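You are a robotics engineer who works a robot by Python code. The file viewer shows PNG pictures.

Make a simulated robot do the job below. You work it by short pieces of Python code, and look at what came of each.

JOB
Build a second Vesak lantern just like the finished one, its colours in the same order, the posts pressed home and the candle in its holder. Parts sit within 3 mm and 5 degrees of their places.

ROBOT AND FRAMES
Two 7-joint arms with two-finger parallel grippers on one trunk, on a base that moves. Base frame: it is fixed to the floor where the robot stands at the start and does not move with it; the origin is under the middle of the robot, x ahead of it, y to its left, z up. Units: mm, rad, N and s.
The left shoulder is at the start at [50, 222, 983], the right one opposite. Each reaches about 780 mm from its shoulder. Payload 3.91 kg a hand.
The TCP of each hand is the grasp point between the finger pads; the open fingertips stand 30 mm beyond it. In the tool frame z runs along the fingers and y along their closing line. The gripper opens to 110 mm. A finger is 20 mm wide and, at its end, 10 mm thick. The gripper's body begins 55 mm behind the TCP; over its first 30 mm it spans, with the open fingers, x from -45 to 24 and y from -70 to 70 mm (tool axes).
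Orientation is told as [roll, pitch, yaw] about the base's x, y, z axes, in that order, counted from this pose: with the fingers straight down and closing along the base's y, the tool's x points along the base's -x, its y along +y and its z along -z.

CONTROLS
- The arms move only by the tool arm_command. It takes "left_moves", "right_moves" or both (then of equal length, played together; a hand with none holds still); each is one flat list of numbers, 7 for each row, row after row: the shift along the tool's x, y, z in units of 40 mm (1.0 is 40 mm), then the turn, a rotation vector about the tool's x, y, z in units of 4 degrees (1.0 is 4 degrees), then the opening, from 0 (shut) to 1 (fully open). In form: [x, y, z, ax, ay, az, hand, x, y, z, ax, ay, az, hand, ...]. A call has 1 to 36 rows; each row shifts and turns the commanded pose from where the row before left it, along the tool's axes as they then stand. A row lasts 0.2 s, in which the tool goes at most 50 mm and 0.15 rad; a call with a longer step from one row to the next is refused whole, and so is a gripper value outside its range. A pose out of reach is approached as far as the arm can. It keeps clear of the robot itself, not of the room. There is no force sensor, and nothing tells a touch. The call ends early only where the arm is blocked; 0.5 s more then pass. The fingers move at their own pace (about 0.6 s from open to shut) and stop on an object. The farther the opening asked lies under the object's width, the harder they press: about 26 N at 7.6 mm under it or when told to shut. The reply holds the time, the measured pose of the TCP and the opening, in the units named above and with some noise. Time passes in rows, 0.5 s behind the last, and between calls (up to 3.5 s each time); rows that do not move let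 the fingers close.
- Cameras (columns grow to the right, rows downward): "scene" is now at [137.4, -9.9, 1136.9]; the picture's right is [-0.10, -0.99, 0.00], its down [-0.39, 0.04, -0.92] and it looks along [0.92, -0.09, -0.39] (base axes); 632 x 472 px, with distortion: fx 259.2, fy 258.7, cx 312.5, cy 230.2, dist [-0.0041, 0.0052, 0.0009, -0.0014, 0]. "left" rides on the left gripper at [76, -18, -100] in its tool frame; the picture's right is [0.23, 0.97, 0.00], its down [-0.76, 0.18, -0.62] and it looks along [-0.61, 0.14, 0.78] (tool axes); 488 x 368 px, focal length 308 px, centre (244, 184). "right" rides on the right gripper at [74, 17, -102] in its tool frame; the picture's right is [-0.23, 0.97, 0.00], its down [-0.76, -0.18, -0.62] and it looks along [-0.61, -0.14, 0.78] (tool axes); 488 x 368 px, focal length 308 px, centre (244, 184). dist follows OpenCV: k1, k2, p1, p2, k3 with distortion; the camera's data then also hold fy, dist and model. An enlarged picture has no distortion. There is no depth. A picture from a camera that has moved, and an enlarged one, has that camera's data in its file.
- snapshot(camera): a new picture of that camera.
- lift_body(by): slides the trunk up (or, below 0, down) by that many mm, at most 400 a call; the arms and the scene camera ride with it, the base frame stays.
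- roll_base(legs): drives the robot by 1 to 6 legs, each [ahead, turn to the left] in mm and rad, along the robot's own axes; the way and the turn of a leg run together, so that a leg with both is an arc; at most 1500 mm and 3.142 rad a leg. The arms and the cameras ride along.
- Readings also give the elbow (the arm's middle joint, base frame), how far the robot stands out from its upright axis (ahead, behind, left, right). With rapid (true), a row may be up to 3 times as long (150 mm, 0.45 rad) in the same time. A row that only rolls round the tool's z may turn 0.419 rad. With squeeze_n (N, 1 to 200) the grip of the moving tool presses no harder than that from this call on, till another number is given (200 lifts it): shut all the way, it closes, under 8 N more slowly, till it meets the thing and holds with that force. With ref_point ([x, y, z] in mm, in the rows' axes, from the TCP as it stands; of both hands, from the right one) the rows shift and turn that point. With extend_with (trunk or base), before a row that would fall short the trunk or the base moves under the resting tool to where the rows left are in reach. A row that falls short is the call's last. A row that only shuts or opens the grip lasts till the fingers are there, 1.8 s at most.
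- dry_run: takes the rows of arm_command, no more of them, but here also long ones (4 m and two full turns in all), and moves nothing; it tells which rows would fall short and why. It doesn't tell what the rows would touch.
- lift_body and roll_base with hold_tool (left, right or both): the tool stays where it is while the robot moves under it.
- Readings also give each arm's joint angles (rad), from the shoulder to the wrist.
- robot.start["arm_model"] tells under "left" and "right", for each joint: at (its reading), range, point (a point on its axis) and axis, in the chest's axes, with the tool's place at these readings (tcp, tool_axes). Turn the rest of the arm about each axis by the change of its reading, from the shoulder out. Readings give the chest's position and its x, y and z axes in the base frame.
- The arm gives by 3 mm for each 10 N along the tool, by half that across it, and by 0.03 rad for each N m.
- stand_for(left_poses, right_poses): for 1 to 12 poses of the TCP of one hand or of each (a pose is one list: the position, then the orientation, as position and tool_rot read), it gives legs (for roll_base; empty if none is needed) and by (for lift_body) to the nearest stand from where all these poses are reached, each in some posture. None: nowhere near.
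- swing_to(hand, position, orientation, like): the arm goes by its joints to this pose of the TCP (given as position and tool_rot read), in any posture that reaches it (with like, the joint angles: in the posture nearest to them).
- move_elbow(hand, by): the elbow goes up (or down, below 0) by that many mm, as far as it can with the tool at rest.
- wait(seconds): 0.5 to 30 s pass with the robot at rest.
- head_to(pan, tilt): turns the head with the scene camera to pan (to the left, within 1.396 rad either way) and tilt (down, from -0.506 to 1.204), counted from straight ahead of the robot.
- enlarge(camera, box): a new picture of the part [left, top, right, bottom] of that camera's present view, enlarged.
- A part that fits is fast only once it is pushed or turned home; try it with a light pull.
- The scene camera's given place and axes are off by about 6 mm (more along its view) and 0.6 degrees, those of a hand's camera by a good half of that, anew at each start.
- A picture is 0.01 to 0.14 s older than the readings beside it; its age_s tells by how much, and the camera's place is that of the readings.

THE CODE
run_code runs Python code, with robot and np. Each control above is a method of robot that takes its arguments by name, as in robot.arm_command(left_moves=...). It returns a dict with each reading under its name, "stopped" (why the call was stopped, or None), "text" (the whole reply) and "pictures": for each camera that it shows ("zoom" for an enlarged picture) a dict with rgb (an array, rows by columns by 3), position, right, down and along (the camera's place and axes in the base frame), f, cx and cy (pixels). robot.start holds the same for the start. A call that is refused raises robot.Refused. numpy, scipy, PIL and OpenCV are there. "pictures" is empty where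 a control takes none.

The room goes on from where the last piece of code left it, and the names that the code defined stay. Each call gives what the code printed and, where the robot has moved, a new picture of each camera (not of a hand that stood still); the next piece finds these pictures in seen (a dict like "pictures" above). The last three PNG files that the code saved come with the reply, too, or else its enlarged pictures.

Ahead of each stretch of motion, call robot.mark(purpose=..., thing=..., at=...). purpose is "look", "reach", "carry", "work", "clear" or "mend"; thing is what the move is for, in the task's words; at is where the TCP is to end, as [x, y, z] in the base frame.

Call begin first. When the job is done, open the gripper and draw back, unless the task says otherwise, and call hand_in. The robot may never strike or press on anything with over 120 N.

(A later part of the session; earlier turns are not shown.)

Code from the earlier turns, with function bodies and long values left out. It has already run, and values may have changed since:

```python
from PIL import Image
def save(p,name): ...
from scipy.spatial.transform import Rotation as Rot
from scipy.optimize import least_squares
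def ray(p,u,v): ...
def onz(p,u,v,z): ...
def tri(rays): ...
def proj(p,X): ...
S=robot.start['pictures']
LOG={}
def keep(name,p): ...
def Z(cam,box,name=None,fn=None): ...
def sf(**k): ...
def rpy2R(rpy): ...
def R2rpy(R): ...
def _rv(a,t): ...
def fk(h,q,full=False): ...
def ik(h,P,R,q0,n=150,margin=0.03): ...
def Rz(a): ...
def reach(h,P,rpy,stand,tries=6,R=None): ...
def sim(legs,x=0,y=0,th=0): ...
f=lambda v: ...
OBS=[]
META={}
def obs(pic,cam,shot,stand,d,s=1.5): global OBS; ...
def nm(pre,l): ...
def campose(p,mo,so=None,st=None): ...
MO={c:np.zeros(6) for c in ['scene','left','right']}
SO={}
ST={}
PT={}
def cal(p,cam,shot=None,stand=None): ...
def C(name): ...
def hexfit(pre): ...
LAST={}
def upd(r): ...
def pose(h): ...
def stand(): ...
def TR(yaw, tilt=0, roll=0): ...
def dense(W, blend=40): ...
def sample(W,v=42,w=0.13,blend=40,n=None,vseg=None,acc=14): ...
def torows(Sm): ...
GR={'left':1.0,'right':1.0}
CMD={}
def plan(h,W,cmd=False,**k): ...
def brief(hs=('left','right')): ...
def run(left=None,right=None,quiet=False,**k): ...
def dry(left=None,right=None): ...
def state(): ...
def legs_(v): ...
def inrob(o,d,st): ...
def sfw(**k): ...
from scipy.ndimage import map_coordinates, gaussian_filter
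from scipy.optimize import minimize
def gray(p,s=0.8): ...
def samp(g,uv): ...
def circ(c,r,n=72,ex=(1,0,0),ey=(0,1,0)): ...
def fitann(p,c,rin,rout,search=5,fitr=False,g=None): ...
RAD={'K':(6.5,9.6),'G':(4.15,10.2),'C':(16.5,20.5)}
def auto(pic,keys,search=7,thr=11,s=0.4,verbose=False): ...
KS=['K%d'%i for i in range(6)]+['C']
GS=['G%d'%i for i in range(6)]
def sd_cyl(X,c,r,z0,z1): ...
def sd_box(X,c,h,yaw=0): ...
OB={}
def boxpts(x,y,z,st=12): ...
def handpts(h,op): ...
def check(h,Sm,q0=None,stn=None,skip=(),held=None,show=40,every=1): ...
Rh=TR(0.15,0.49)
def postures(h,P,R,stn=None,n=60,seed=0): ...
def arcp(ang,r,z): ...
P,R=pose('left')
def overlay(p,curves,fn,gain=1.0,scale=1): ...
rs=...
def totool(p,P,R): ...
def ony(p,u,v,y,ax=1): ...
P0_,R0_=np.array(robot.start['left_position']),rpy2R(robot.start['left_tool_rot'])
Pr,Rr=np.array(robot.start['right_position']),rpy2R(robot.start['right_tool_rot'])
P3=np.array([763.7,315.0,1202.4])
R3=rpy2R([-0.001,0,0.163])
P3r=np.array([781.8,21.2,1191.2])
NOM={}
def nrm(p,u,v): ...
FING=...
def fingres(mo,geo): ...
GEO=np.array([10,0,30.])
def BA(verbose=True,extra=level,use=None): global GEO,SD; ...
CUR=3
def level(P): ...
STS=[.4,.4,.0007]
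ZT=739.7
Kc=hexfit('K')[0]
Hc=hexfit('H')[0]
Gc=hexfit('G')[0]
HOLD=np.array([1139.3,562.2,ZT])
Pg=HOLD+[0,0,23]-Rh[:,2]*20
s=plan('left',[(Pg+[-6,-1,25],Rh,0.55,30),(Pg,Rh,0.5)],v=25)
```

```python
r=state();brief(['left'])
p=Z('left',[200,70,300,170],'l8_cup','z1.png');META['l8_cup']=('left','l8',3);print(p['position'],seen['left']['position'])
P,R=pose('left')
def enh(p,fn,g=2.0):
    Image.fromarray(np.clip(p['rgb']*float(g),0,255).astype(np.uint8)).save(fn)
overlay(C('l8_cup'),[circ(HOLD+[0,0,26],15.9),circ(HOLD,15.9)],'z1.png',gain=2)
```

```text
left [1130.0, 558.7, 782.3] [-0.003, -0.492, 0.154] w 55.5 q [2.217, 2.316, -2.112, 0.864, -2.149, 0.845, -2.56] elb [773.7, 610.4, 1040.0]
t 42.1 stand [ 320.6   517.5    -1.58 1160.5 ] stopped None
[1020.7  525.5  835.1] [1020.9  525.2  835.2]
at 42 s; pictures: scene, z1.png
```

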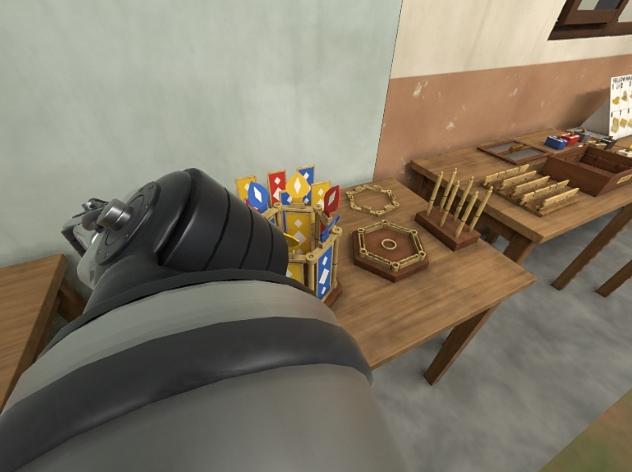

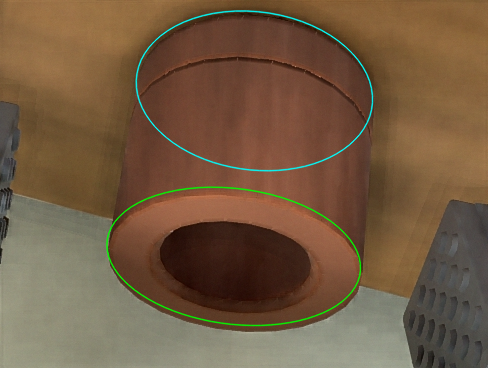

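```python
def grip(h,g,n=1,**k):
    r=upd(robot.arm_command(**{h+'_moves':[0,0,0,0,0,0,float(g)]*n},**k));GR[h]=g;print(h,'width',LAST[h+'_width'],'stopped',r['stopped']);return r
s=plan('left',[(Pg+[0.3,0,0.5],Rh,0.4)],v=10)
r=run(left=s,quiet=True)
grip('left',0.0)
brief(['left'])
keep('l9',robot.snapshot(camera='left')['pictures']['left'])
def cylpts(c,ax,r,l,n=10,m=5):
    ax=np.array(ax)/np.linalg.norm(ax);e1=np.cross(ax,[0.3,1,0.1]);e1/=np.linalg.norm(e1);e2=np.cross(ax,e1)
    return np.vstack([circ(np.array(c)+ax*t,r,n,e1,e2) for t in np.linspace(0,l,m)])
P,R=pose('left');held=(cylpts(HOLD,[0,0,1],16,26)-P)@R
Pc=np.array([950,330,1100.])
s=plan('left',[(Pg+[-8,-2,70],Rh,0,40),([1050,520,1030],TR(0.1,0.49),0,100),(Pc,TR(-0.35,0.49),0)],cmd=True,v=44)
check('left',s,held=held);d=dry(left=s)
if 25<LAST['left_width']<35 and d.get('every row is in reach',None) is not None:
    robot.mark(purpose='carry',thing='the candle holder',at=[float(x) for x in Pc])
    r=run(left=s)
```

```text
left width 29.3 stopped None
left [1130.8, 562.4, 780.9] [-0.002, -0.49, 0.154] w 29.3 q [2.22, 2.314, -2.114, 0.846, -2.14, 0.836, -2.574] elb [773.3, 606.8, 1042.7]
t 43.9 stand [ 320.6   517.5    -1.58 1160.5 ] stopped None
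rows 14 unreach [] q end [ 1.61  2.19 -1.21  1.97 -1.85  1.66 -2.2 ] elbow [ 796.98  620.19 1161.66]
  near: [((-0.1), 'held', 'table', 0), ((10.0), 'fing', 'table', 0), ((13.2), 'fing', 'petrack', 0), ((16.0), 'held', 'petrack', 2), ((29.4), 'cam', 'petrack', 0)]
every row is in reach
left [949.5, 331.5, 1098.7] [-0.004, -0.488, -0.353] w 29.3 q [1.649, 2.197, -1.239, 1.979, -1.864, 1.669, -2.217] elb [794.9, 620.6, 1157.8]
t 47.2 stand [ 319.8   517.6    -1.58 1163.5 ] stopped None
 err left [-0.5  1.5 -1.3] [-0.15  0.18 -0.28]
["left joints allow a turn about the tool's z of: [0.698, -5.236]"]
at 47 s; pictures: scene, left
```

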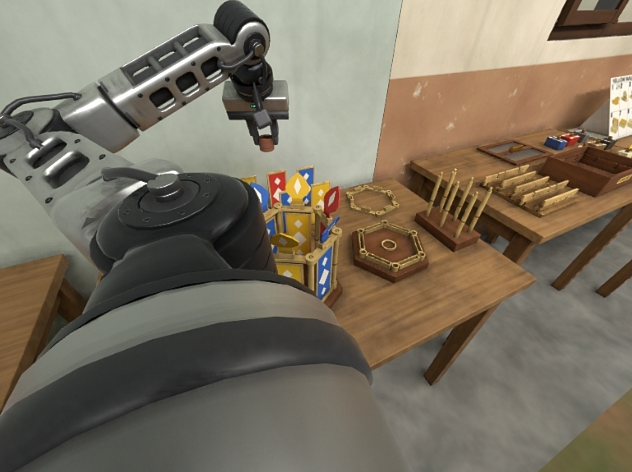

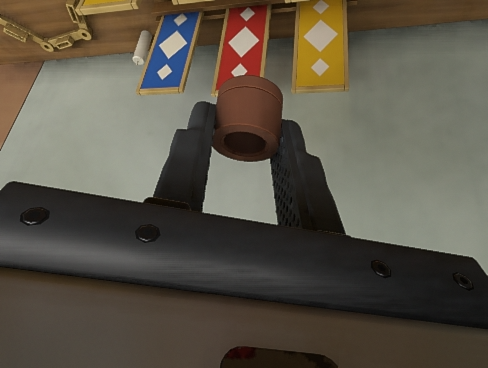

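```python
META['l10_cup']=('left','l10',3);Z('left',[195,70,305,170],'l10_cup')
META['l10_pan']=('left','l10',3);Z('left',[120,0,360,100],'l10_pan','z2.png')
META['s10_cup']=('scene','s10',3);Z('scene',[215,80,320,160],'s10_cup')
P,R=pose('left')
def caltool(h,p):
    o,Rc=campose(NOM[h],MO[h]);q=dict(p);q.update(position=o,right=Rc[:,0],down=Rc[:,1],along=Rc[:,2]);return q
Pg9,Rg9=np.array([1130.8,562.4,780.9]),rpy2R([-0.002,-0.49,0.154])
cb=(HOLD+[0.4,0,0]-Pg9)@Rg9;cb[1]=0;ax=Rg9.T@[0,0,1];e1=np.array([0,1,0.]);e2=np.cross(ax,e1);print(cb,ax)
cur_=[circ(cb,15.9,72,e1,e2),circ(cb+26*ax,15.9,72,e1,e2)]
overlay(caltool('left',LOG['l10_cup']),cur_,'z1.png',gain=1.5)
overlay(C('s10_cup'),[c@R.T+P for c in cur_],'z3.png',gain=1.2)
stn=tuple(sim([[300,0.10]],*stand()[:3]))+(1162,);print(stn)
q=np.array(LAST['left_joint angles'])
for nme,PP,RR in [('base',Kc+[0,0,25],TR(-0.55,0.49)),('candle',[1165,90,805],TR(0.25,0.6)),('base',Kc+[0,0,60],TR(-0.5,0.6))]+[('P%d'%i,PT['P%d'%i]+[0,0,-12],TR(-0.6)) for i in (0,1,5)]+[('K%d'%i,PT['K%d'%i]+[0,0,190],TR(-0.6)) for i in (0,3,4,5)]:
    c=np.array([stn[0],stn[1],stn[3]]);Rs=Rz(stn[2]);q,ep,er=ik('left',Rs.T@(np.array(PP)-c),Rs.T@RR,q);print(nme,q,round(ep,1),round(er,3),fk('left',q,True)[2][3]@Rs.T+c)
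```

```text
[11.66  0.   40.48] [-0.47 -0.   -0.88]
(np.float64(331.5219284938891), np.float64(217.95417341814937), np.float64(-1.4816969851288306), 1162)
base [ 1.83  2.01 -2.54  2.22 -2.71  1.05 -1.53] 0.0 0.0 [ 820.44  320.42 1115.58]
candle [ 1.41  1.42 -2.52  0.79 -1.45  0.55 -1.75] 0.0 0.0 [ 853.26  160.93 1136.93]
base [ 1.67  2.   -2.38  2.33 -2.81  1.14 -1.37] 0.0 0.0 [ 823.33  320.4  1136.95]
P0 [ 1.76  1.26 -2.04  1.23 -1.41  1.32 -2.33] 0.0 0.0 [ 843.45  104.68 1173.74]
P1 [ 1.67  1.03 -2.02  0.9  -1.3   1.33 -2.44] 0.0 0.0 [ 816.57   40.79 1170.9 ]
P5 [ 1.76  1.03 -2.06  1.35 -1.4   1.28 -2.  ] 0.0 0.0 [ 817.86   44.61 1184.78]
K0 [ 2.05  2.16 -1.79  1.93 -1.76  1.84 -2.49] 0.0 0.0 [ 802.57  340.89 1088.57]
K3 [ 2.13  1.79 -2.06  2.24 -1.63  1.69 -1.79] 0.0 0.0 [ 847.    250.09 1128.  ]
K4 [ 2.11  2.18 -1.91  2.48 -1.67  1.88 -1.92] 0.5 0.001 [ 798.79  340.38 1076.06]
K5 [ 2.07  2.39 -1.75  2.3  -1.73  1.94 -2.35] 0.0 0.0 [ 758.16  383.83 1060.88]
at 47 s; pictures: z2.png, z1.png, z3.png
```

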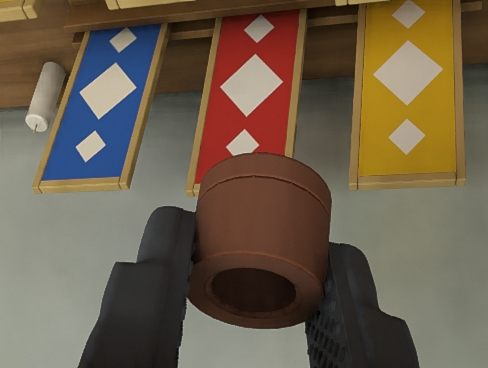

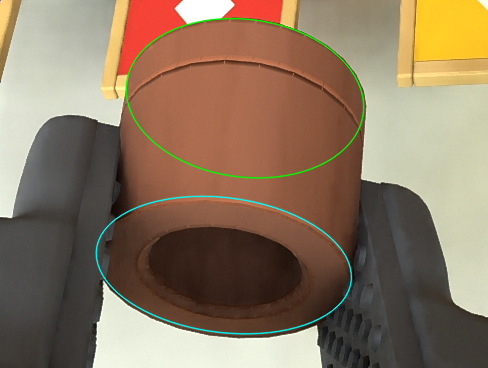

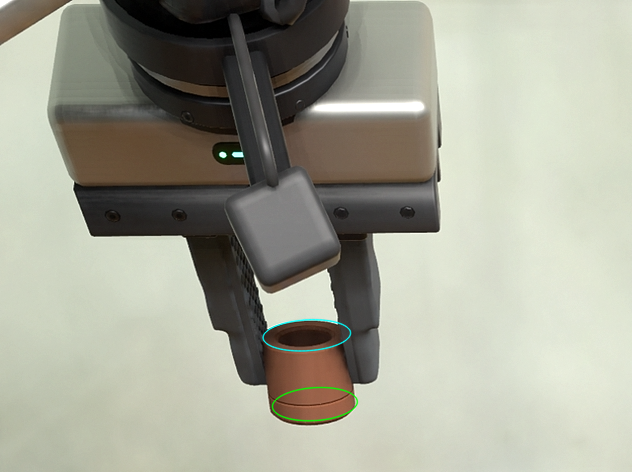

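```python
legs=[[228,0],[108,0.38]]
st0=stand();e=sim(legs,*st0[:3]);stn=tuple(e)+(1163,);print(stn)
def ride(P,R,a,b):
    Rr=Rz(b[2]-a[2]);return Rr@(P-[a[0],a[1],a[3]])+[b[0],b[1],b[3]],Rr@R
P,R=pose('left');P1,R1=ride(P,R,st0,stn);print(P1,R2rpy(R1))
Rb=TR(-0.45,0.49);Pb=Kc*[1,1,0]+[0,0,765]-Rb@cb
q=check('left',sample([(P1,R1,0),(Pb+[0,0,90],Rb,0),(Pb,Rb,0)]),stn=stn)
Rc=TR(0.25,0.6);Pcd=np.array([1173,92,790])-Rc[:,2]*15
q=check('left',sample([(Pb,Rb,.4),(Pb+[0,0,60],Rb,.4),(Pcd+[-90,-25,60],Rc,.4),(Pcd,Rc,.4)]),q0=q,stn=stn)
Rb2=TR(-0.3,0.6);Pb2=Kc*[1,1,0]+[0,0,825]-Rb2[:,2]*15
q=check('left',sample([(Pcd,Rc,.1),(Pcd+[-40,-15,60],Rc,.1),(Pb2+[0,0,50],Rb2,.1),(Pb2,Rb2,.1)]),q0=q,stn=stn)
cur_=(Pb2,Rb2)
for pi,ki in [(0,0),(2,5),(4,1),(1,4),(3,2),(5,3)]:
    Rp=TR(-0.7,0.15);Pp=PT['P%d'%pi]+[0,0,-12];Pk=PT['K%d'%ki]*[1,1,0]+[0,0,935]
    q=check('left',sample([(cur_[0],cur_[1],.3),(cur_[0]*[1,1,0]+[0,0,990],cur_[1],.3),(Pp+[0,0,60],Rp,.3),(Pp,Rp,.3),(Pp+[0,0,55],Rp,.1),(Pk+[0,0,35],Rp,.1),(Pk,Rp,.1)]),q0=q,stn=stn,skip=['post%d'%i for i in range(6)],show=70)
    cur_=(Pk,Rp)
```

```text
(np.float64(336.43863684757713), np.float64(183.9793087283236), np.float64(-1.2016969851288306), 1163)
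[ 990.25  244.72 1098.2 ] [-0.   -0.49  0.03]
rows 13 unreach [] q end [ 1.35  1.46 -2.13  2.2  -2.67  1.1  -1.19] elbow [ 852.24  281.59 1142.01]
  near: [((-1.7), 'fore', 'fin', 13), ((10.0), 'fing', 'base', 13), ((24.0), 'body', 'fin', 6), ((31.1), 'cam', 'fin', 5), ((35.3), 'fing', 'table', 13), ((39.6), 'fing', 'rails', 13)]
rows 13 unreach [] q end [ 1.24  1.16 -2.03  0.74 -1.77  0.72 -1.75] elbow [ 854.65  196.97 1110.84]
  near: [((-1.7), 'body', 'panB0', 13), ((-1.7), 'fore', 'fin', 0), ((10.0), 'fing', 'base', 0), ((12.6), 'fing', 'candle', 13), ((13.2), 'fing', 'panrack', 13), ((17.7), 'body', 'panF0', 8), ((26.9), 'fing', 'rails', 0), ((27.5), 'fing', 'panB0', 13), ((28.6), 'wrist', 'panB0', 13), ((32.3), 'fing', 'table', 13), ((36.3), 'fing', 'wall', 13), ((36.5), 'fore', 'panF0', 13)]
rows 13 unreach [] q end [ 1.45  1.44 -2.18  2.29 -2.7   1.32 -1.01] elbow [ 854.26  272.64 1144.86]
  near: [((-3.9), 'fing', 'candle', 0), ((-1.7), 'body', 'panB0', 0), ((12.3), 'fore', 'fin', 13), ((14.0), 'body', 'panF0', 5), ((23.9), 'fing', 'panrack', 0), ((28.6), 'wrist', 'panB0', 0), ((32.3), 'fing', 'table', 0), ((36.5), 'fore', 'panF0', 0), ((36.8), 'upper', 'fin', 0), ((39.5), 'fing', 'wall', 0)]
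rows 20 unreach [] q end [ 1.8   1.85 -1.89  2.01 -1.76  1.39 -2.46] elbow [ 811.69  378.87 1142.3 ]
  near: [((12.3), 'fore', 'fin', 0), ((40.7), 'fing', 'rails', 0), ((42.0), 'fing', 'base', 0), ((47.5), 'cam', 'fin', 20), ((64.0), 'upper', 'fin', 19), ((67.3), 'fing', 'table', 0)]
rows 19 unreach [] q end [ 1.82  2.07 -1.91  2.37 -1.85  1.47 -2.31] elbow [ 770.95  426.86 1126.32]
  near: [((11.7), 'body', 'fin', 19), ((21.5), 'cam', 'fin', 19), ((41.3), 'wrist', 'fin', 19), ((47.7), 'upper', 'fin', 18), ((48.8), 'fore', 'fin', 19), ((63.1), 'fing', 'fin', 18)]
rows 18 unreach [] q end [ 1.79  1.52 -1.93  1.8  -1.7   1.33 -2.34] elbow [ 850.62  291.56 1163.51]
  near: [((11.7), 'body', 'fin', 0), ((21.5), 'cam', 'fin', 0), ((41.3), 'wrist', 'fin', 0), ((46.7), 'upper', 'fin', 2), ((48.8), 'fore', 'fin', 0), ((55.9), 'fing', 'fin', 1)]
rows 19 unreach [(18, 4, np.float64(0.01)), (19, 3, np.float64(0.01))] q end [ 1.56  1.75 -1.76  2.51 -1.87  1.41 -1.85] elbow [ 826.19  355.33 1159.61]
  near: [((64.8), 'fore', 'fin', 19), ((67.7), 'upper', 'fin', 17), ((69.3), 'body', 'fin', 19)]
rows 18 unreach [(0, 3, np.float64(0.01)), (1, 4, np.float64(0.01)), (2, 5, np.float64(0.01))] q end [ 1.29  1.34 -1.39  1.92 -1.79  1.44 -2.05] elbow [ 858.25  242.04 1142.56]
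  near: [((64.6), 'upper', 'fin', 18), ((66.2), 'fore', 'fin', 18), ((69.3), 'body', 'fin', 0)]
rows 15 unreach [] q end [ 1.25  1.39 -1.39  2.26 -1.84  1.48 -1.76] elbow [ 856.68  257.34 1143.98]
  near: [((64.6), 'upper', 'fin', 0), ((65.5), 'fore', 'fin', 15)]
at 47 s; pictures: none, as the robot has not moved
```

```python
robot.mark(purpose='carry',thing='the candle holder',at=[990,245,1098])
r=upd(robot.roll_base(legs=legs));brief(['left']);print(r['text'].split('\n')[-1])
r=upd(robot.head_to(pan=0.85,tilt=0.75))
```

```text
left [989.3, 245.0, 1098.7] [0.0, -0.49, 0.027] w 29.3 q [1.644, 2.196, -1.236, 1.979, -1.866, 1.672, -2.211] elb [745.7, 457.4, 1158.2]
t 50.1 stand [ 337.6  184.1   -1.2 1163.3] stopped None
head pan, tilt: [1.199, 0.7]
at 51 s; pictures: scene, right, left
```

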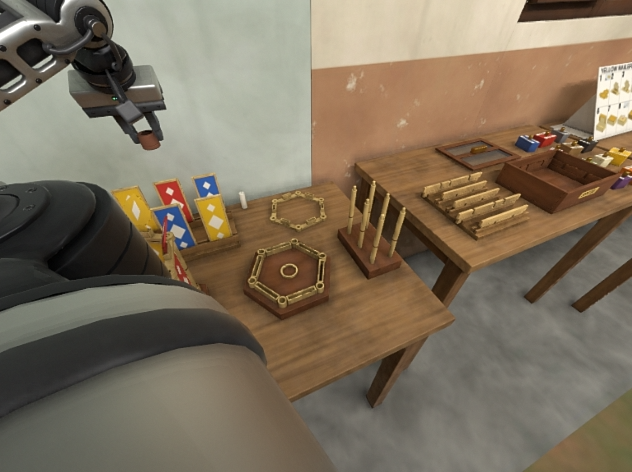

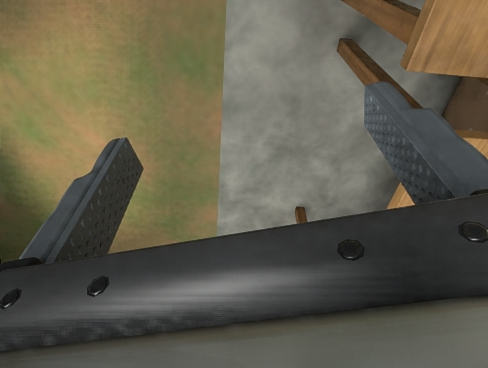

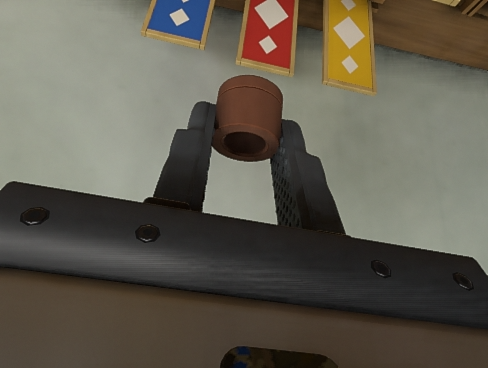

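```python
def ZP(cam,X,name,shot,half=None,fn=None,stand_=None):
    # enlarge around world points X
    p=cal(robot.snapshot(camera=cam)['pictures'][cam],cam);uv=proj(p,X);H,W=p['rgb'].shape[:2]
    lo,hi=uv.min(0),uv.max(0);c=(lo+hi)/2;hw=max((hi[0]-lo[0])/2+4,((hi[1]-lo[1])/2+4)*W/H,W/12 if half is None else half);hh=hw*H/W
    hw=min(hw,W/2);hh=min(hh,H/2)
    c=np.clip(c,[hw,hh],[W-hw,H-hh]);META[name]=(cam,shot,CUR if stand_ is None else stand_)
    return Z(cam,[c[0]-hw,c[1]-hh,c[0]+hw,c[1]+hh],name,fn)
CUR=4
ZP('scene',circ(Kc,105),'s11_base','s11');ZP('scene',np.vstack([circ(Gc,105),PT['candtop']]),'s11_ring','s11',fn='z1.png');ZP('scene',np.array([PT['P%d'%i] for i in range(6)]+[PT['P%d'%i]-[0,0,170] for i in range(6)]),'s11_post','s11',fn='z2.png')
RAD.update(K=(6.6,9.75),G=(4.25,10.35),C=(16.8,20.9))
auto('s11_base',KS,verbose=True);auto('s11_ring',GS,verbose=True)
Rb=TR(0.4,0.49);Pb=np.array([*PT['C'][:2],765])-Rb@cb
s=plan('left',[([930,90,1040],TR(0.2,0.49),0,90),(Pb+[0,0,90],Rb,0,50),(Pb+[0,0,22],Rb,0)],v=42)
q=check('left',s,held=held,show=60);dry(left=s)
q=check('left',sample([(Pb+[0,0,22],Rb,.3),(Pb,Rb,.3)]),q0=q,show=60)
```

```text
s11_base K0 [-0.28  0.17  0.  ] 13.0
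s11_base K1 [-0.41  0.17  0.  ] 13.0
s11_base K2 [-0.28  0.18  0.  ] 13.3
s11_base K3 [-0.11  0.26  0.  ] 13.9
s11_base K4 [0.04 0.24 0.  ] 14.0
s11_base K5 [-0.03  0.25  0.  ] 13.2
s11_base C [-0.13  0.2   0.  ] 14.2
s11_ring G0 [-0.29 -0.    0.  ] 13.5
s11_ring G1 [-0.36  0.05  0.  ] 13.7
s11_ring G2 [-0.39  0.07  0.  ] 13.3
s11_ring G3 [-0.3   0.18  0.  ] 13.2
s11_ring G4 [-0.11  0.15  0.  ] 13.0
s11_ring G5 [-0.12  0.02  0.  ] 13.6
rows 13 unreach [] q end [ 1.19  1.27 -1.76  2.07 -2.25  1.56 -0.58] elbow [ 858.34  225.64 1120.01]
  near: [((22.0), 'held', 'base', 13), ((30.1), 'fore', 'fin', 13), ((32.0), 'fing', 'base', 13), ((42.1), 'upper', 'fin', 13), ((44.5), 'fing', 'rails', 13), ((47.3), 'held', 'table', 13), ((54.5), 'held', 'rails', 11), ((57.3), 'fing', 'table', 13)]
every row is in reach
rows 3 unreach [] q end [ 1.15  1.23 -1.79  2.02 -2.28  1.51 -0.56] elbow [ 857.17  218.24 1112.01]
  near: [((10.0), 'fing', 'base', 3), ((23.4), 'fore', 'fin', 3), ((31.7), 'fing', 'rails', 2), ((34.4), 'upper', 'fin', 3), ((35.3), 'fing', 'table', 3)]
at 51 s; pictures: scene, z1.png, z2.png
```

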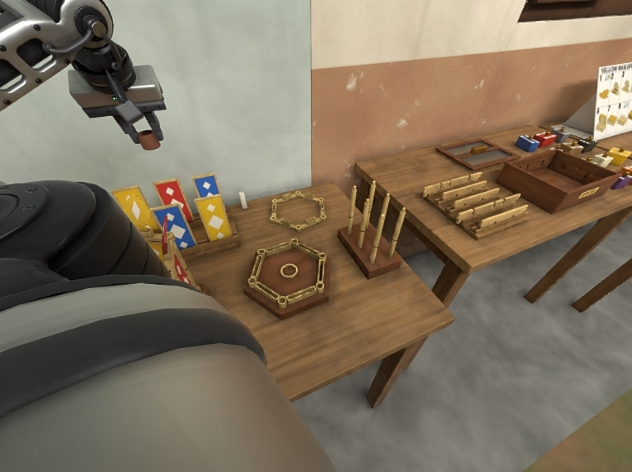

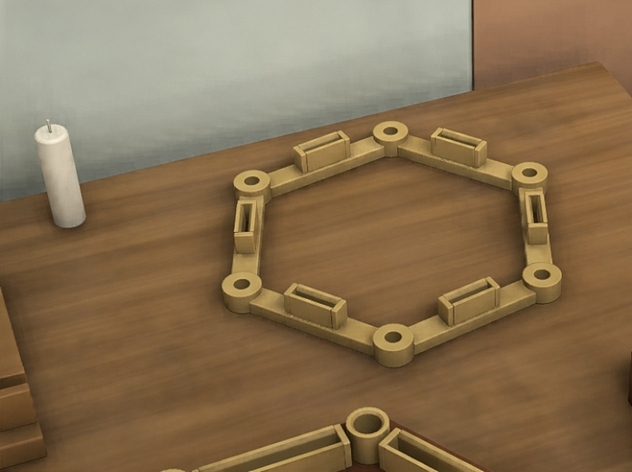

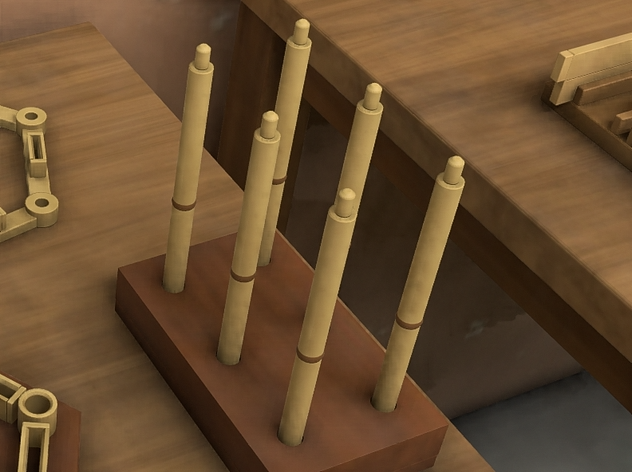

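```python
robot.mark(purpose='carry',thing='the candle holder',at=[float(x) for x in Pb])
r=run(left=s)
ZP('left',np.vstack([circ(PT['C'],26),circ(PT['C']+[0,0,45],20)]),'l12_c','l12');ZP('scene',np.vstack([circ(PT['C'],26),circ(PT['C']+[0,0,45],20)]),'s12_c','s12')
P,R=pose('left')
cur_=[circ(cb,15.9,72,e1,e2)@R.T+P,circ(cb+26*ax,15.9,72,e1,e2)@R.T+P,circ(PT['C'],16.8),circ(PT['C'],20.9)]
overlay(C('l12_c'),cur_,'z1.png',gain=1.5);overlay(C('s12_c'),cur_,'z2.png',gain=1.2);print(cb@R.T+P,R@ax)
```

```text
left [825.5, 26.3, 828.9] [-0.004, -0.487, 0.399] w 29.3 q [1.18, 1.274, -1.752, 2.072, -2.253, 1.55, -0.586] elb [858.9, 228.2, 1118.9]
t 54.4 stand [ 338.1  183.7   -1.2 1163.2] stopped None
 err left [-0.02 -0.37  0.7 ] [-0.25  0.08 -0.16]
["left joints allow a turn about the tool's z of: [2.443, -3.665]"]
[833.53  29.51 787.67] [0. 0. 1.]
at 54 s; pictures: scene, left, z1.png, z2.png
```

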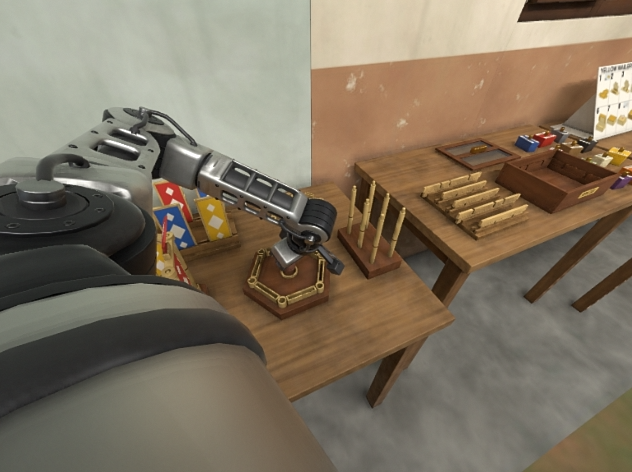

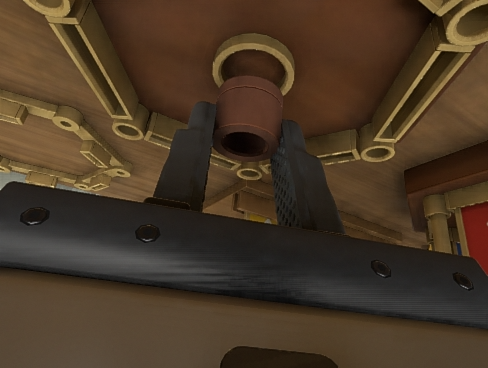

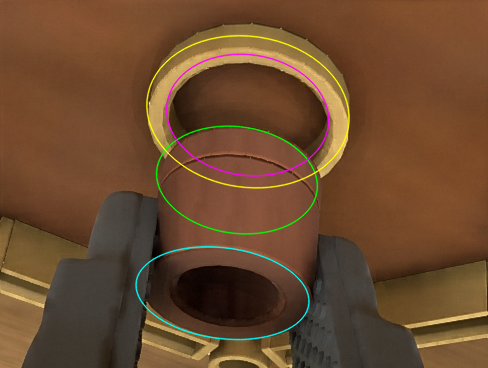

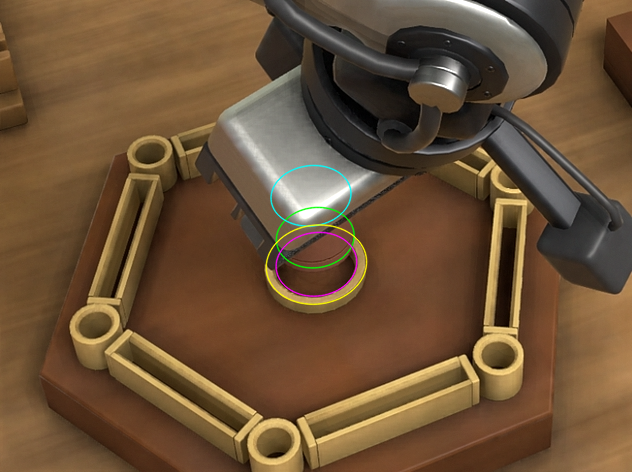

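```python
def zooms(cam,shot,keys,search=4,thr=10,verbose=True,s=0.8):
    base=cal(robot.snapshot(camera=cam)['pictures'][cam],cam);H,W=base['rgb'].shape[:2];got=[]
    for k in keys:
        if (PT[k]-base['position'])@base['along']<30: continue
        uv=proj(base,circ(PT[k],RAD[k[0]][1]))
        if uv[:,0].min()<0 or uv[:,0].max()>W or uv[:,1].min()<0 or uv[:,1].max()>H: continue
        n='%s_%s'%(shot,k);ZP(cam,circ(PT[k],RAD[k[0]][1]+6),n,shot)
        got+=auto(n,[k],search=search,thr=thr,verbose=verbose,s=s)
    return got
print(zooms('left','l12',KS+GS,search=6,thr=9))
obs('s11_post','scene','s11',4,nm('P',[(204,47),(302,22),(270,115),(374,87),(347,193),(456,160)]),2)
obs('s11_ring','scene','s11',4,{'candtop':(51,134)},2)
pts=BA(2,extra=level);print([hexfit(p) for p in 'KG'],PT['C'],SD['C'],PT['candtop'])
overlay(C('l12_c'),[circ(PT['C'],16.8),circ(PT['C'],20.9)],'z1.png',gain=1.5)
```

```text
l12_K0 K0 [2.16 1.94 0.  ] 6.4
l12_K1 K1 [2.24 1.6  0.  ] 7.7
l12_K5 K5 [1.85 2.01 0.  ] 8.0
l12_G0 G0 [2.25 1.73 0.  ] 9.0
l12_G4 G4 [2.33 1.56 0.  ] 10.7
l12_G5 G5 [2.35 1.8  0.  ] 9.7
['G4', 'G5']
cost 25.1 finger rms 0.44 [ 9.78  0.64 29.9 ]
scene [2.89 2.19 0.92] [ 0.29 -0.22 -0.15] sd [0.68 0.91 1.03] [0.05 0.07 0.06]
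left [-0.68  6.15 -1.05] [-0.06  0.08  0.01] sd [0.25 0.61 0.94] [0.08 0.08 0.07]
right [-0.71  1.88  4.6 ] [-0.41  0.11  0.07] sd [0.39 0.65 0.86] [0.12 0.13 0.08]
{0: array([ 0.03,  0.07, -0.1 ]), 2: array([ 0.09,  0.02, -0.04]), 1: array([-0.03,  0.08,  0.1 ]), 3: array([ 0.07,  0.1 , -0.15])}
{'l3': array([-0.14, -0.16, -0.35,  0.57,  0.71,  0.02]), 'r3': array([-0.2 ,  0.13,  0.46,  0.26, -0.73,  0.2 ]), 's1': array([ 0.03,  0.07,  0.03,  0.02, -0.42,  0.09]), 's3': array([ 0.08,  0.09, -0.02,  0.18,  0.59,  0.29]), 'l5': array([ 0.42, -0.28,  0.09, -1.41, -0.87, -0.11]), 'l6': array([ 0.48,  0.47, -0.36,  2.03,  0.16,  0.97]), 's5': array([-0.05,  0.11,  0.03,  0.34, -0.1 ,  0.05]), 's6': array([-0.16, -0.12, -0.  , -0.5 ,  0.28, -0.78]), 'l7': array([ 0.25,  0.24,  0.33,  0.3 , -0.52,  0.16]), 'l12': array([-0.35, -0.57, -0.08, -0.1 ,  0.06, -0.59]), 's11': array([-0.04, -0.09, -0.05,  0.09, -0.2 ,  0.32])}
[(array([833.53,  30.56, 782.48]), np.float64(91.95508021757392), np.float64(34.86639320351255)), (array([1089.58,  -73.31,  751.27]), np.float64(91.94297005449528), np.float64(42.870509193774986))] [833.54  30.59 771.6 ] [0.72 0.55 1.16] [1172.97   92.14  797.52]
at 54 s; pictures: z1.png
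```

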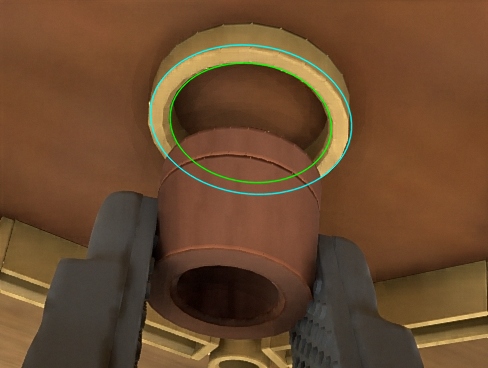

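```python
for k in ['K0','K1','K5','G0','G4','G5']: auto('l12_'+k,[k],search=3,thr=6,s=1.0)
def shotfit(shot,sp=2.5,sr=0.003,verbose=True):
    O=[o for o in OBS if META[o[0]][1]==shot and o[1] in PT];cam=META[O[0][0]][0]
    def res(x):
        out=[]
        for pic,k,u,v,s in O:
            out+=list((proj(cal(LOG[pic],cam,None),PT[k])[0]*0+_pj(LOG[pic],cam,x,PT[k])-[u,v])/s)
        return np.r_[out,x[:3]/sp,x[3:]/sr]
    s_=least_squares(res,np.zeros(6),x_scale=[1,1,1,1e-3,1e-3,1e-3],loss='soft_l1',f_scale=2);SO[shot]=s_.x
    if verbose: print(shot,'n',len(O),'offset',s_.x[:3],'mrad',s_.x[3:]*1e3,'sd',np.sqrt(np.diag(np.linalg.inv(s_.jac.T@s_.jac)))[:3],'rms',np.sqrt(np.mean(s_.fun[:-6]**2)).round(2))
    return s_.x
def _pj(L,cam,so,X):
    o,R=campose(L,MO[cam],so);Y=(X-o)@R;return np.array([L['cx']+L['f']*Y[0]/Y[2],L['cy']+L['f']*Y[1]/Y[2]])
def truepose(h,shot,pic):
    # the hand's pose in the parts' frame, from the fitted camera
    p=C(pic);o,Rc=campose(NOM[h],MO[h]);Rw=np.c_[p['right'],p['down'],p['along']]@Rc.T
    return p['position']-Rw@o,Rw
shotfit('l12');Pt,Rt=truepose('left','l12','l12_c');print(Pt,P,np.degrees(Rot.from_matrix(Rt@R.T).as_rotvec()))
# holder in hand: edge fit
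def edgefit(p,model,x0,steps,g=None,d=1.5):
    # model(x)-> list of 3D polylines; maximise colour gradient across them
    im=[gaussian_filter(p['rgb'][...,i].astype(float),1.0) for i in range(3)]
    def sc(x):
        tot=0;n=0
        for X in model(x):
            uv=proj(p,X);t=np.gradient(uv,axis=0);nn=np.c_[-t[:,1],t[:,0]];nn/=np.linalg.norm(nn,axis=1)[:,None]+1e-9
            e=np.sqrt(sum((samp(c,uv+d*nn)-samp(c,uv-d*nn))**2 for c in im));tot+=np.sqrt(e).sum();n+=len(e)
        return -tot/n
    best=None;rng=np.random.default_rng(0);x0=np.array(x0,float);steps=np.array(steps,float)
    for k in range(8):
        xs=x0+(rng.uniform(-1,1,len(x0))*steps if k else 0)
        r=minimize(sc,xs,method='Nelder-Mead',options=dict(xatol=.01,fatol=1e-4,initial_simplex=np.vstack([xs,xs+np.diag(steps)*.5])))
        if best is None or r.fun<best.fun: best=r
    return best.x,-best.fun
def arc(c,r,a0,a1,e1,e2,n=40):
    t=np.linspace(a0,a1,n)[:,None];return np.array(c)+r*(np.cos(t)*e1+np.sin(t)*e2)
pt=caltool('left',LOG['l10_cup'])
sg=np.sign((pt['position']-cb)@e2)
def mod(x):
    c=cb+x[0]*e1+x[1]*e2+x[2]*ax;a=ax+x[4]/26*e1+x[5]/26*e2;a/=np.linalg.norm(a)
    return [arc(c,x[3],0,np.pi,e1,sg*e2),arc(c+26*a,x[3],0,2*np.pi,e1,sg*e2,80)]
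x,sc_=edgefit(pt,lambda x:mod(np.r_[x,15.75,0,0]),[0,0,0],[1,1,1]);print(x,sc_)
x2,sc_=edgefit(pt,lambda y:mod(np.r_[y[:2],0,y[2:]]),[0,0,15.7,0,0],[1,1,.3,.7,.7]);print(x2,sc_)
overlay(pt,mod(np.r_[x2[:2],0,x2[2:]]),'z1.png',gain=1.6,scale=2)
```

```text
l12 n 6 offset [-1.23 -0.63 -0.04] mrad [ 0.21 -0.84 -0.61] sd [0.15 0.26 0.24] rms 0.2
[825.52  27.19 827.24] [825.5  26.3 828.9] [ 0.08 -0.01 -0.03]
[-0.16  2.81  2.38] 7.115972821341703
[ 0.24 -0.05 16.12  0.18 -1.24] 7.294852908339347
at 54 s; pictures: z1.png
```

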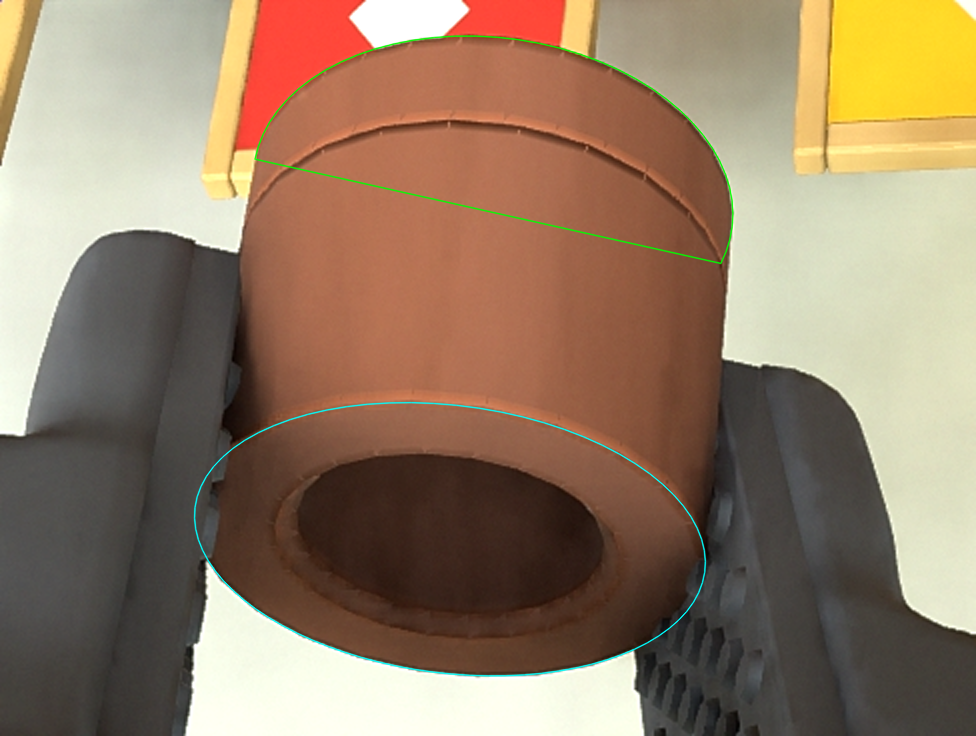

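```python
cb=cb+np.array([0,0.24,0])
def nudge(h,d,g=None,v=8,rot=None,quiet=True,**k):
    P,R=CMD[h];Rn=R if rot is None else Rot.from_rotvec(rot).as_matrix()@R
    return run(**{h:plan(h,[(P+np.array(d,float),Rn,g)],cmd=True,v=v)},quiet=quiet,**k)
NS=[12]
def locate(h,keys,search=4,thr=6,verbose=False,prior=None):
    NS[0]+=1;shot=h[0]+str(NS[0])
    got=zooms(h,shot,keys,search=search,thr=thr,verbose=verbose,s=1.0)
    shotfit(shot);Pt,Rt=truepose(h,shot,'%s_%s'%(shot,got[0]));print(got,'true',Pt,R2rpy(Rt),'read',pose(h)[0])
    return Pt,Rt,shot
nudge('left',[0,0,-12.2])
Pt,Rt,shot=locate('left',['K0','K1','K5','G0','G4','G5'])
print('holder bottom',Pt+Rt@cb,'target',PT['C'])
ZP('left',np.vstack([circ(PT['C'],26),circ(PT['C']+[0,0,30],20)]),shot+'_c',shot)
overlay(C(shot+'_c'),[circ(cb,15.9,72,e1,e2)@Rt.T+Pt,circ(PT['C'],16.8),circ(PT['C'],20.9)],'z1.png',gain=1.5,scale=2)
```

```text
l13 n 5 offset [-1.67  0.16 -0.87] mrad [-2.23 -1.52  0.48] sd [0.17 0.29 0.28] rms 0.36
['K0', 'K1', 'K5', 'G4', 'G5'] true [825.97  26.97 815.67] [-0.   -0.49  0.4 ] read [827.2  27.6 816. ]
holder bottom [833.89  30.46 774.45] target [833.54  30.59 771.6 ]
at 55 s; pictures: scene, left, z1.png
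```

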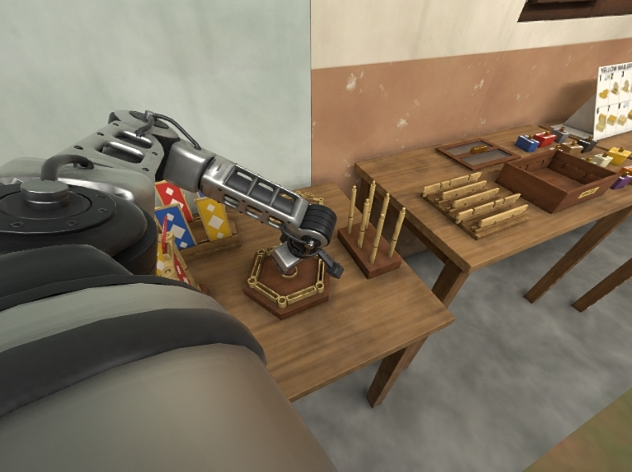

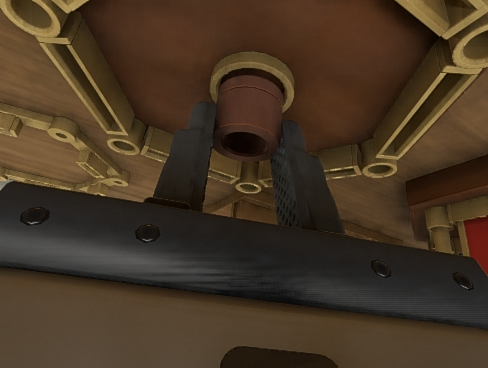

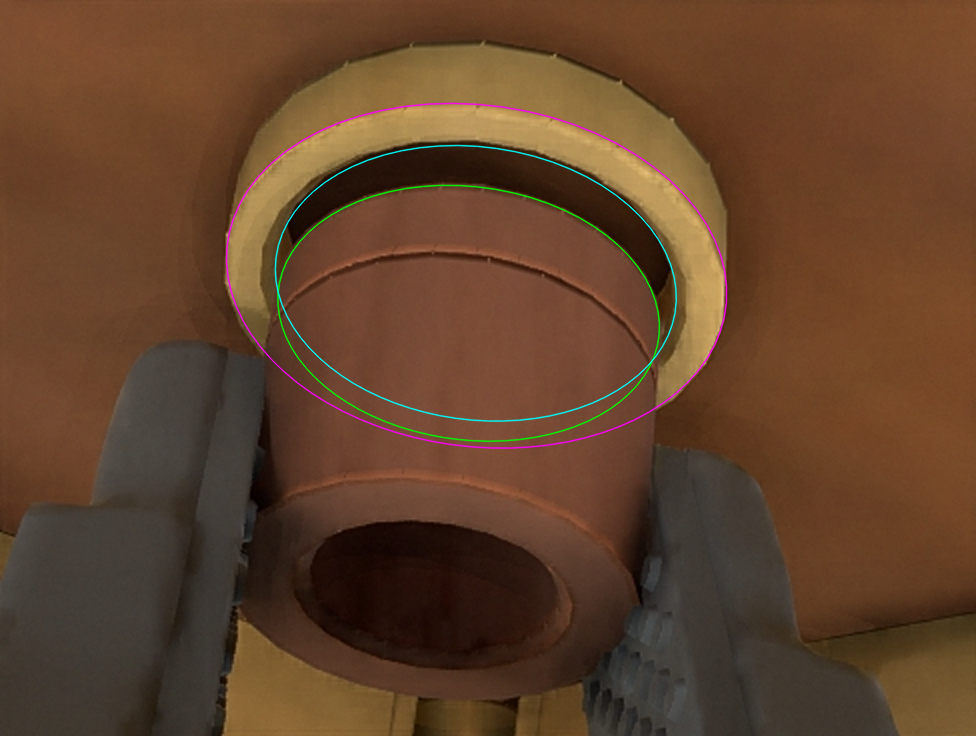

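```python
nudge('left',[-0.35,0.1,-9.6],v=5)
Pt,Rt,shot=locate('left',['K0','K1','K5','G0','G4','G5'])
print('holder bottom',Pt+Rt@cb,'target',PT['C'])
ZP('left',np.vstack([circ(PT['C'],26),circ(PT['C']+[0,0,25],20)]),shot+'_c',shot)
overlay(C(shot+'_c'),[circ(cb,15.9,72,e1,e2)@Rt.T+Pt,circ(cb+26*ax,15.9,72,e1,e2)@Rt.T+Pt,circ(PT['C'],20.9)],'z1.png',gain=1.5,scale=2)
```

```text
l14 n 5 offset [-1.5   0.43 -0.18] mrad [-1.36 -0.91  1.77] sd [0.17 0.29 0.28] rms 0.58
['K0', 'K1', 'K5', 'G4', 'G5'] true [825.88  26.82 806.85] [-0.   -0.49  0.4 ] read [826.   26.9 807.2]
holder bottom [834.02  30.35 765.67] target [833.54  30.59 771.6 ]
at 56 s; pictures: scene, left, z1.png
```

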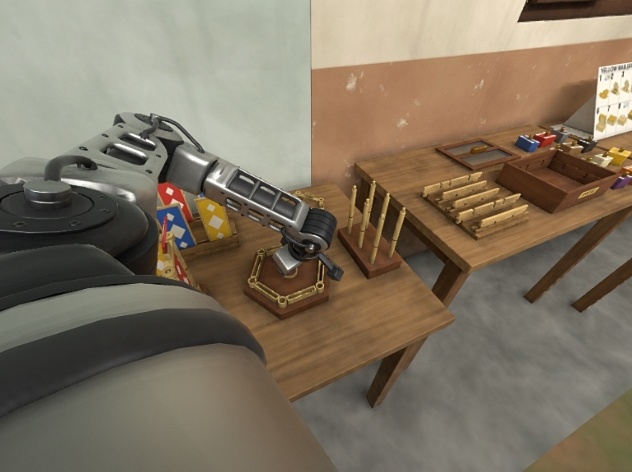

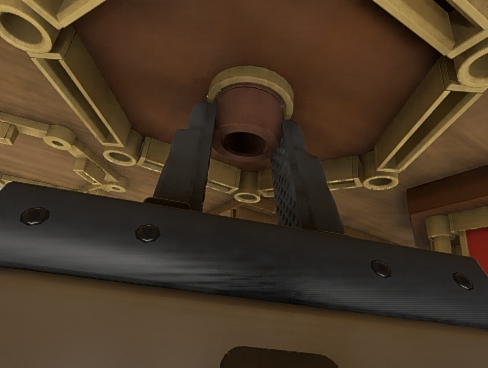

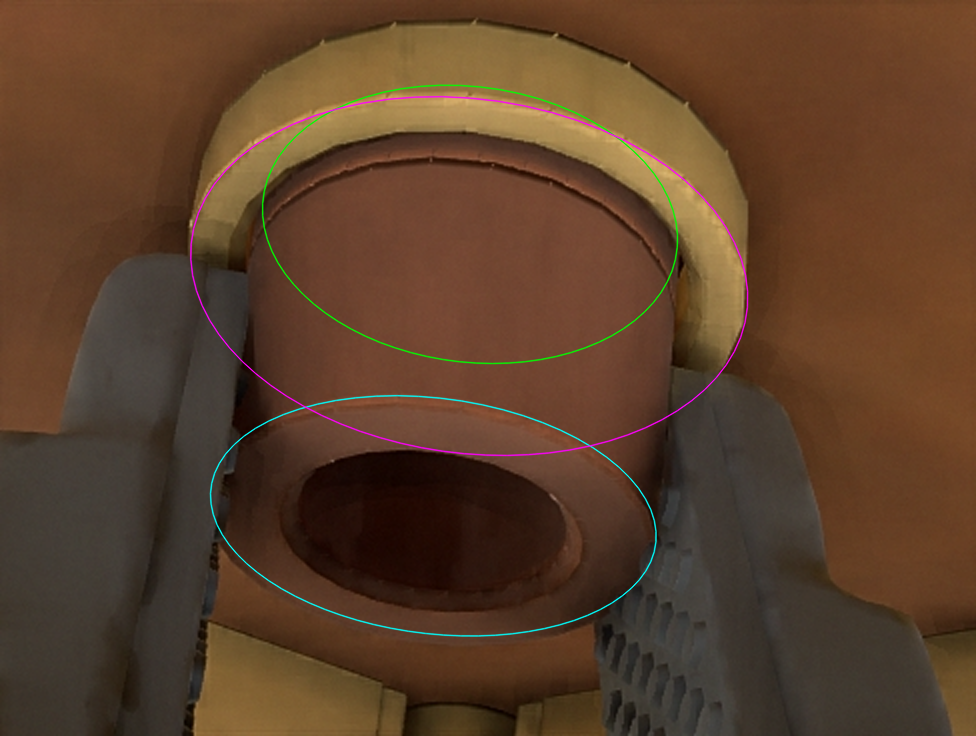

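```python
Kc=hexfit('K')[0];Gc=hexfit('G')[0];ZT=740.7;ZB=765.7
robot.mark(purpose='clear',thing='the candle holder',at=[float(x) for x in CMD['left'][0]+[0,0,50]])
grip('left',0.42)
OB['holder']=lambda X:sd_cyl(X,Kc,16,765,792)
CAN=np.array([*PT['candtop'][:2],ZT]);Rc=TR(0.6,0.6);Pcd=CAN+[0,0,44]-Rc[:,2]*17
Pn=CMD['left'][0]
s=plan('left',[(Pn+[-5,-2,60],Rb,0.42,40),(Pcd-Rc[:,2]*80+[0,0,10],Rc,0.42,60),(Pcd,Rc,0.42)],cmd=True,v=42,vseg=[25,None,22])
q=check('left',s,show=45);dry(left=s)
```

```text
left width 46.1 stopped None
rows 15 unreach [] q end [ 1.06  0.91 -1.62  0.27 -1.86  0.96 -1.72] elbow [ 832.96  135.81 1065.18]
  near: [((4.6), 'body', 'panB0', 14), ((6.9), 'fing', 'holder', 0), ((10.2), 'fing', 'base', 0), ((13.2), 'fing', 'panrack', 15), ((14.1), 'fing', 'candle', 15), ((22.2), 'fore', 'fin', 0), ((25.6), 'fing', 'rails', 0), ((25.7), 'body', 'wall', 15), ((27.6), 'fing', 'table', 15), ((28.4), 'fing', 'wall', 15), ((28.4), 'upper', 'fin', 14), ((33.3), 'fing', 'panB0', 14)]
every row is in reach
at 57 s; pictures: scene, left
```

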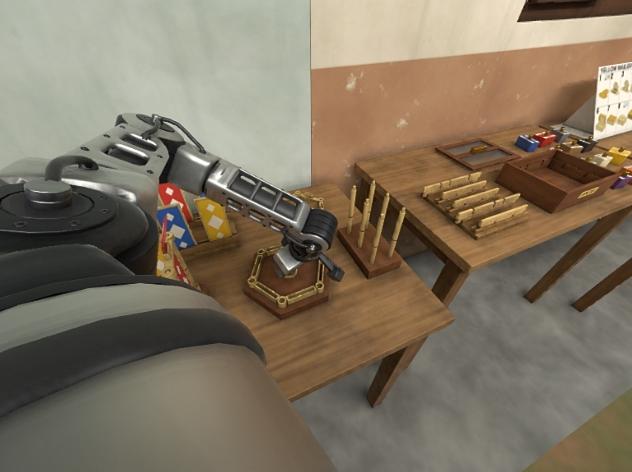

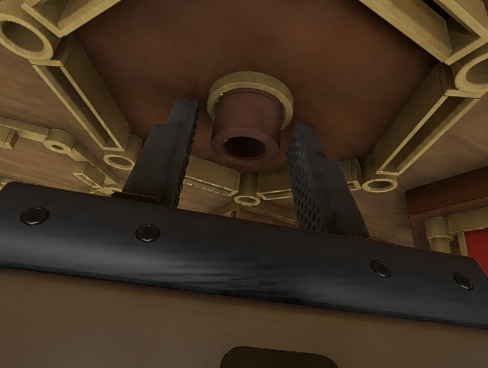

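```python
print(tri([ray(cal(LOG['s0'],'scene'),326.3,126),ray(cal(LOG['s1'],'scene'),426.5,95.5),ray(cal(LOG['s3'],'scene'),482,43),ray(cal(LOG['s6'],'scene'),391,79)]))
def clear(h,P,R,g,q0,skip=()):
    stn=stand();c=np.array([stn[0],stn[1],stn[3]]);Rs=Rz(stn[2]);q,ep,er=ik(h,Rs.T@(P-c),Rs.T@R,q0,margin=0)
    out={}
    for pn,v in handpts(h,g).items():
        X=v@R.T+P
        for on,f in OB.items():
            if on not in skip: out[(pn,on)]=f(X).min()
    k=sorted(out,key=out.get)[:3]
    return q,ep,[(a,round(float(out[a]))) for a in k]
for yaw in (0.3,0.5,0.7,0.9,1.1):
  for tilt in (0.6,0.72,0.85):
    R_=TR(yaw,tilt);qq,ep,c_=clear('left',CAN+[0,0,46]-R_[:,2]*17,R_,0.35,[1.1,1,-1.6,.6,-1.8,1,-1.7],skip=['candle']);print(yaw,tilt,qq[3].round(2),round(ep),c_)
```

```text
(array([1235.98, -176.35, 1119.33]), [np.float64(1.3745172223969908), np.float64(1.4037920301945983), np.float64(1.3785552016919707), np.float64(0.6882725350134332)])
0.3 0.6 0.72 0 [(('body', 'panB0'), 0), (('fing', 'panrack'), 13), (('fing', 'table'), 30)]
0.3 0.72 0.82 0 [(('body', 'panB0'), 0), (('fing', 'panrack'), 12), (('fing', 'table'), 30)]
0.3 0.85 0.88 0 [(('body', 'panB0'), 0), (('fing', 'panrack'), 10), (('cam', 'ring'), 15)]
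0.5 0.6 0.52 0 [(('body', 'panB0'), 3), (('fing', 'panrack'), 16), (('fing', 'table'), 30)]
0.5 0.72 0.62 0 [(('body', 'panB0'), 3), (('fing', 'panrack'), 15), (('fing', 'table'), 30)]
0.5 0.85 0.66 0 [(('body', 'panB0'), 7), (('fing', 'panrack'), 14), (('cam', 'ring'), 15)]
0.7 0.6 0.03 11 [(('body', 'panB0'), 6), (('fing', 'panrack'), 17), (('body', 'wall'), 20)]
0.7 0.72 0.22 5 [(('body', 'panB0'), 12), (('fing', 'panrack'), 17), (('body', 'wall'), 28)]
0.7 0.85 0.06 4 [(('cam', 'ring'), 15), (('fing', 'panrack'), 17), (('body', 'panB0'), 19)]
0.9 0.6 0.03 34 [(('body', 'wall'), 9), (('body', 'panB0'), 16), (('fing', 'panrack'), 16)]
0.9 0.72 0.03 35 [(('body', 'wall'), 16), (('fing', 'panrack'), 16), (('body', 'panB0'), 24)]
0.9 0.85 0.33 35 [(('cam', 'ring'), 15), (('fing', 'panrack'), 16), (('body', 'wall'), 23)]
1.1 0.6 0.03 56 [(('body', 'wall'), 0), (('fing', 'panrack'), 15), (('fing', 'wall'), 24)]
1.1 0.72 0.03 60 [(('body', 'wall'), 5), (('fing', 'panrack'), 15), (('fing', 'wall'), 24)]
1.1 0.85 0.03 65 [(('body', 'wall'), 11), (('cam', 'ring'), 15), (('fing', 'panrack'), 17)]
at 57 s; pictures: none, as the robot has not moved
```

```python
OB['wall']=lambda X:1221-0.057*(X[:,1]-90)-X[:,0]
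Rc=TR(0.62,0.8);Pcd=CAN+[0,0,46]-Rc[:,2]*19
Ppre=Pcd-Rc[:,2]*45
s=plan('left',[(Pn+[-5,-2,60],Rb,0.42,40),(Pcd-Rc[:,2]*110+[0,0,5],Rc,0.36,60),(Ppre,Rc,0.36)],cmd=True,v=42,vseg=[25,None,25])
q=check('left',s,show=45);d=dry(left=s)
q=check('left',sample([(Ppre,Rc,.36),(Pcd,Rc,.36)]),q0=q,show=45)
robot.mark(purpose='reach',thing='the candle',at=[float(x) for x in Pcd])
if d['text'].startswith('every'): r=run(left=s)
```

```text
rows 14 unreach [] q end [ 1.17  1.08 -1.72  0.82 -2.23  1.2  -1.23] elbow [ 851.07  173.79 1098.03]
  near: [((6.9), 'fing', 'holder', 0), ((10.2), 'fing', 'base', 0), ((22.2), 'fore', 'fin', 0), ((24.0), 'fing', 'candle', 14), ((25.6), 'fing', 'rails', 0), ((33.2), 'upper', 'fin', 0), ((34.5), 'fing', 'table', 0), ((39.5), 'body', 'panB0', 14), ((42.2), 'fing', 'panrack', 14), ((44.2), 'fing', 'panB0', 14)]
every row is in reach
rows 4 unreach [] q end [ 1.05  0.93 -1.7   0.45 -2.13  1.01 -1.38] elbow [ 835.12  143.17 1065.32]
  near: [((10.8), 'fing', 'candle', 4), ((12.3), 'body', 'panB0', 4), ((16.4), 'fing', 'panrack', 4), ((19.4), 'fing', 'wall', 4), ((23.8), 'cam', 'ring', 4), ((26.1), 'upper', 'fin', 3), ((28.9), 'body', 'wall', 4), ((30.6), 'fore', 'fin', 3), ((31.2), 'fing', 'table', 4), ((36.8), 'fing', 'panB0', 4), ((43.1), 'cam', 'table', 4)]
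left [1136.8, 65.0, 831.6] [0.001, -0.799, 0.616] w 40.1 q [1.154, 1.073, -1.7, 0.806, -2.238, 1.194, -1.239] elb [846.6, 172.4, 1097.8]
t 59.8 stand [ 338.1  183.7   -1.2 1163.5] stopped None
 err left [ 1.19 -0.46  0.31] [-0.    0.07 -0.19]
["left joints allow a turn about the tool's z of: [1.745, -4.363]"]
at 60 s; pictures: scene, left
```

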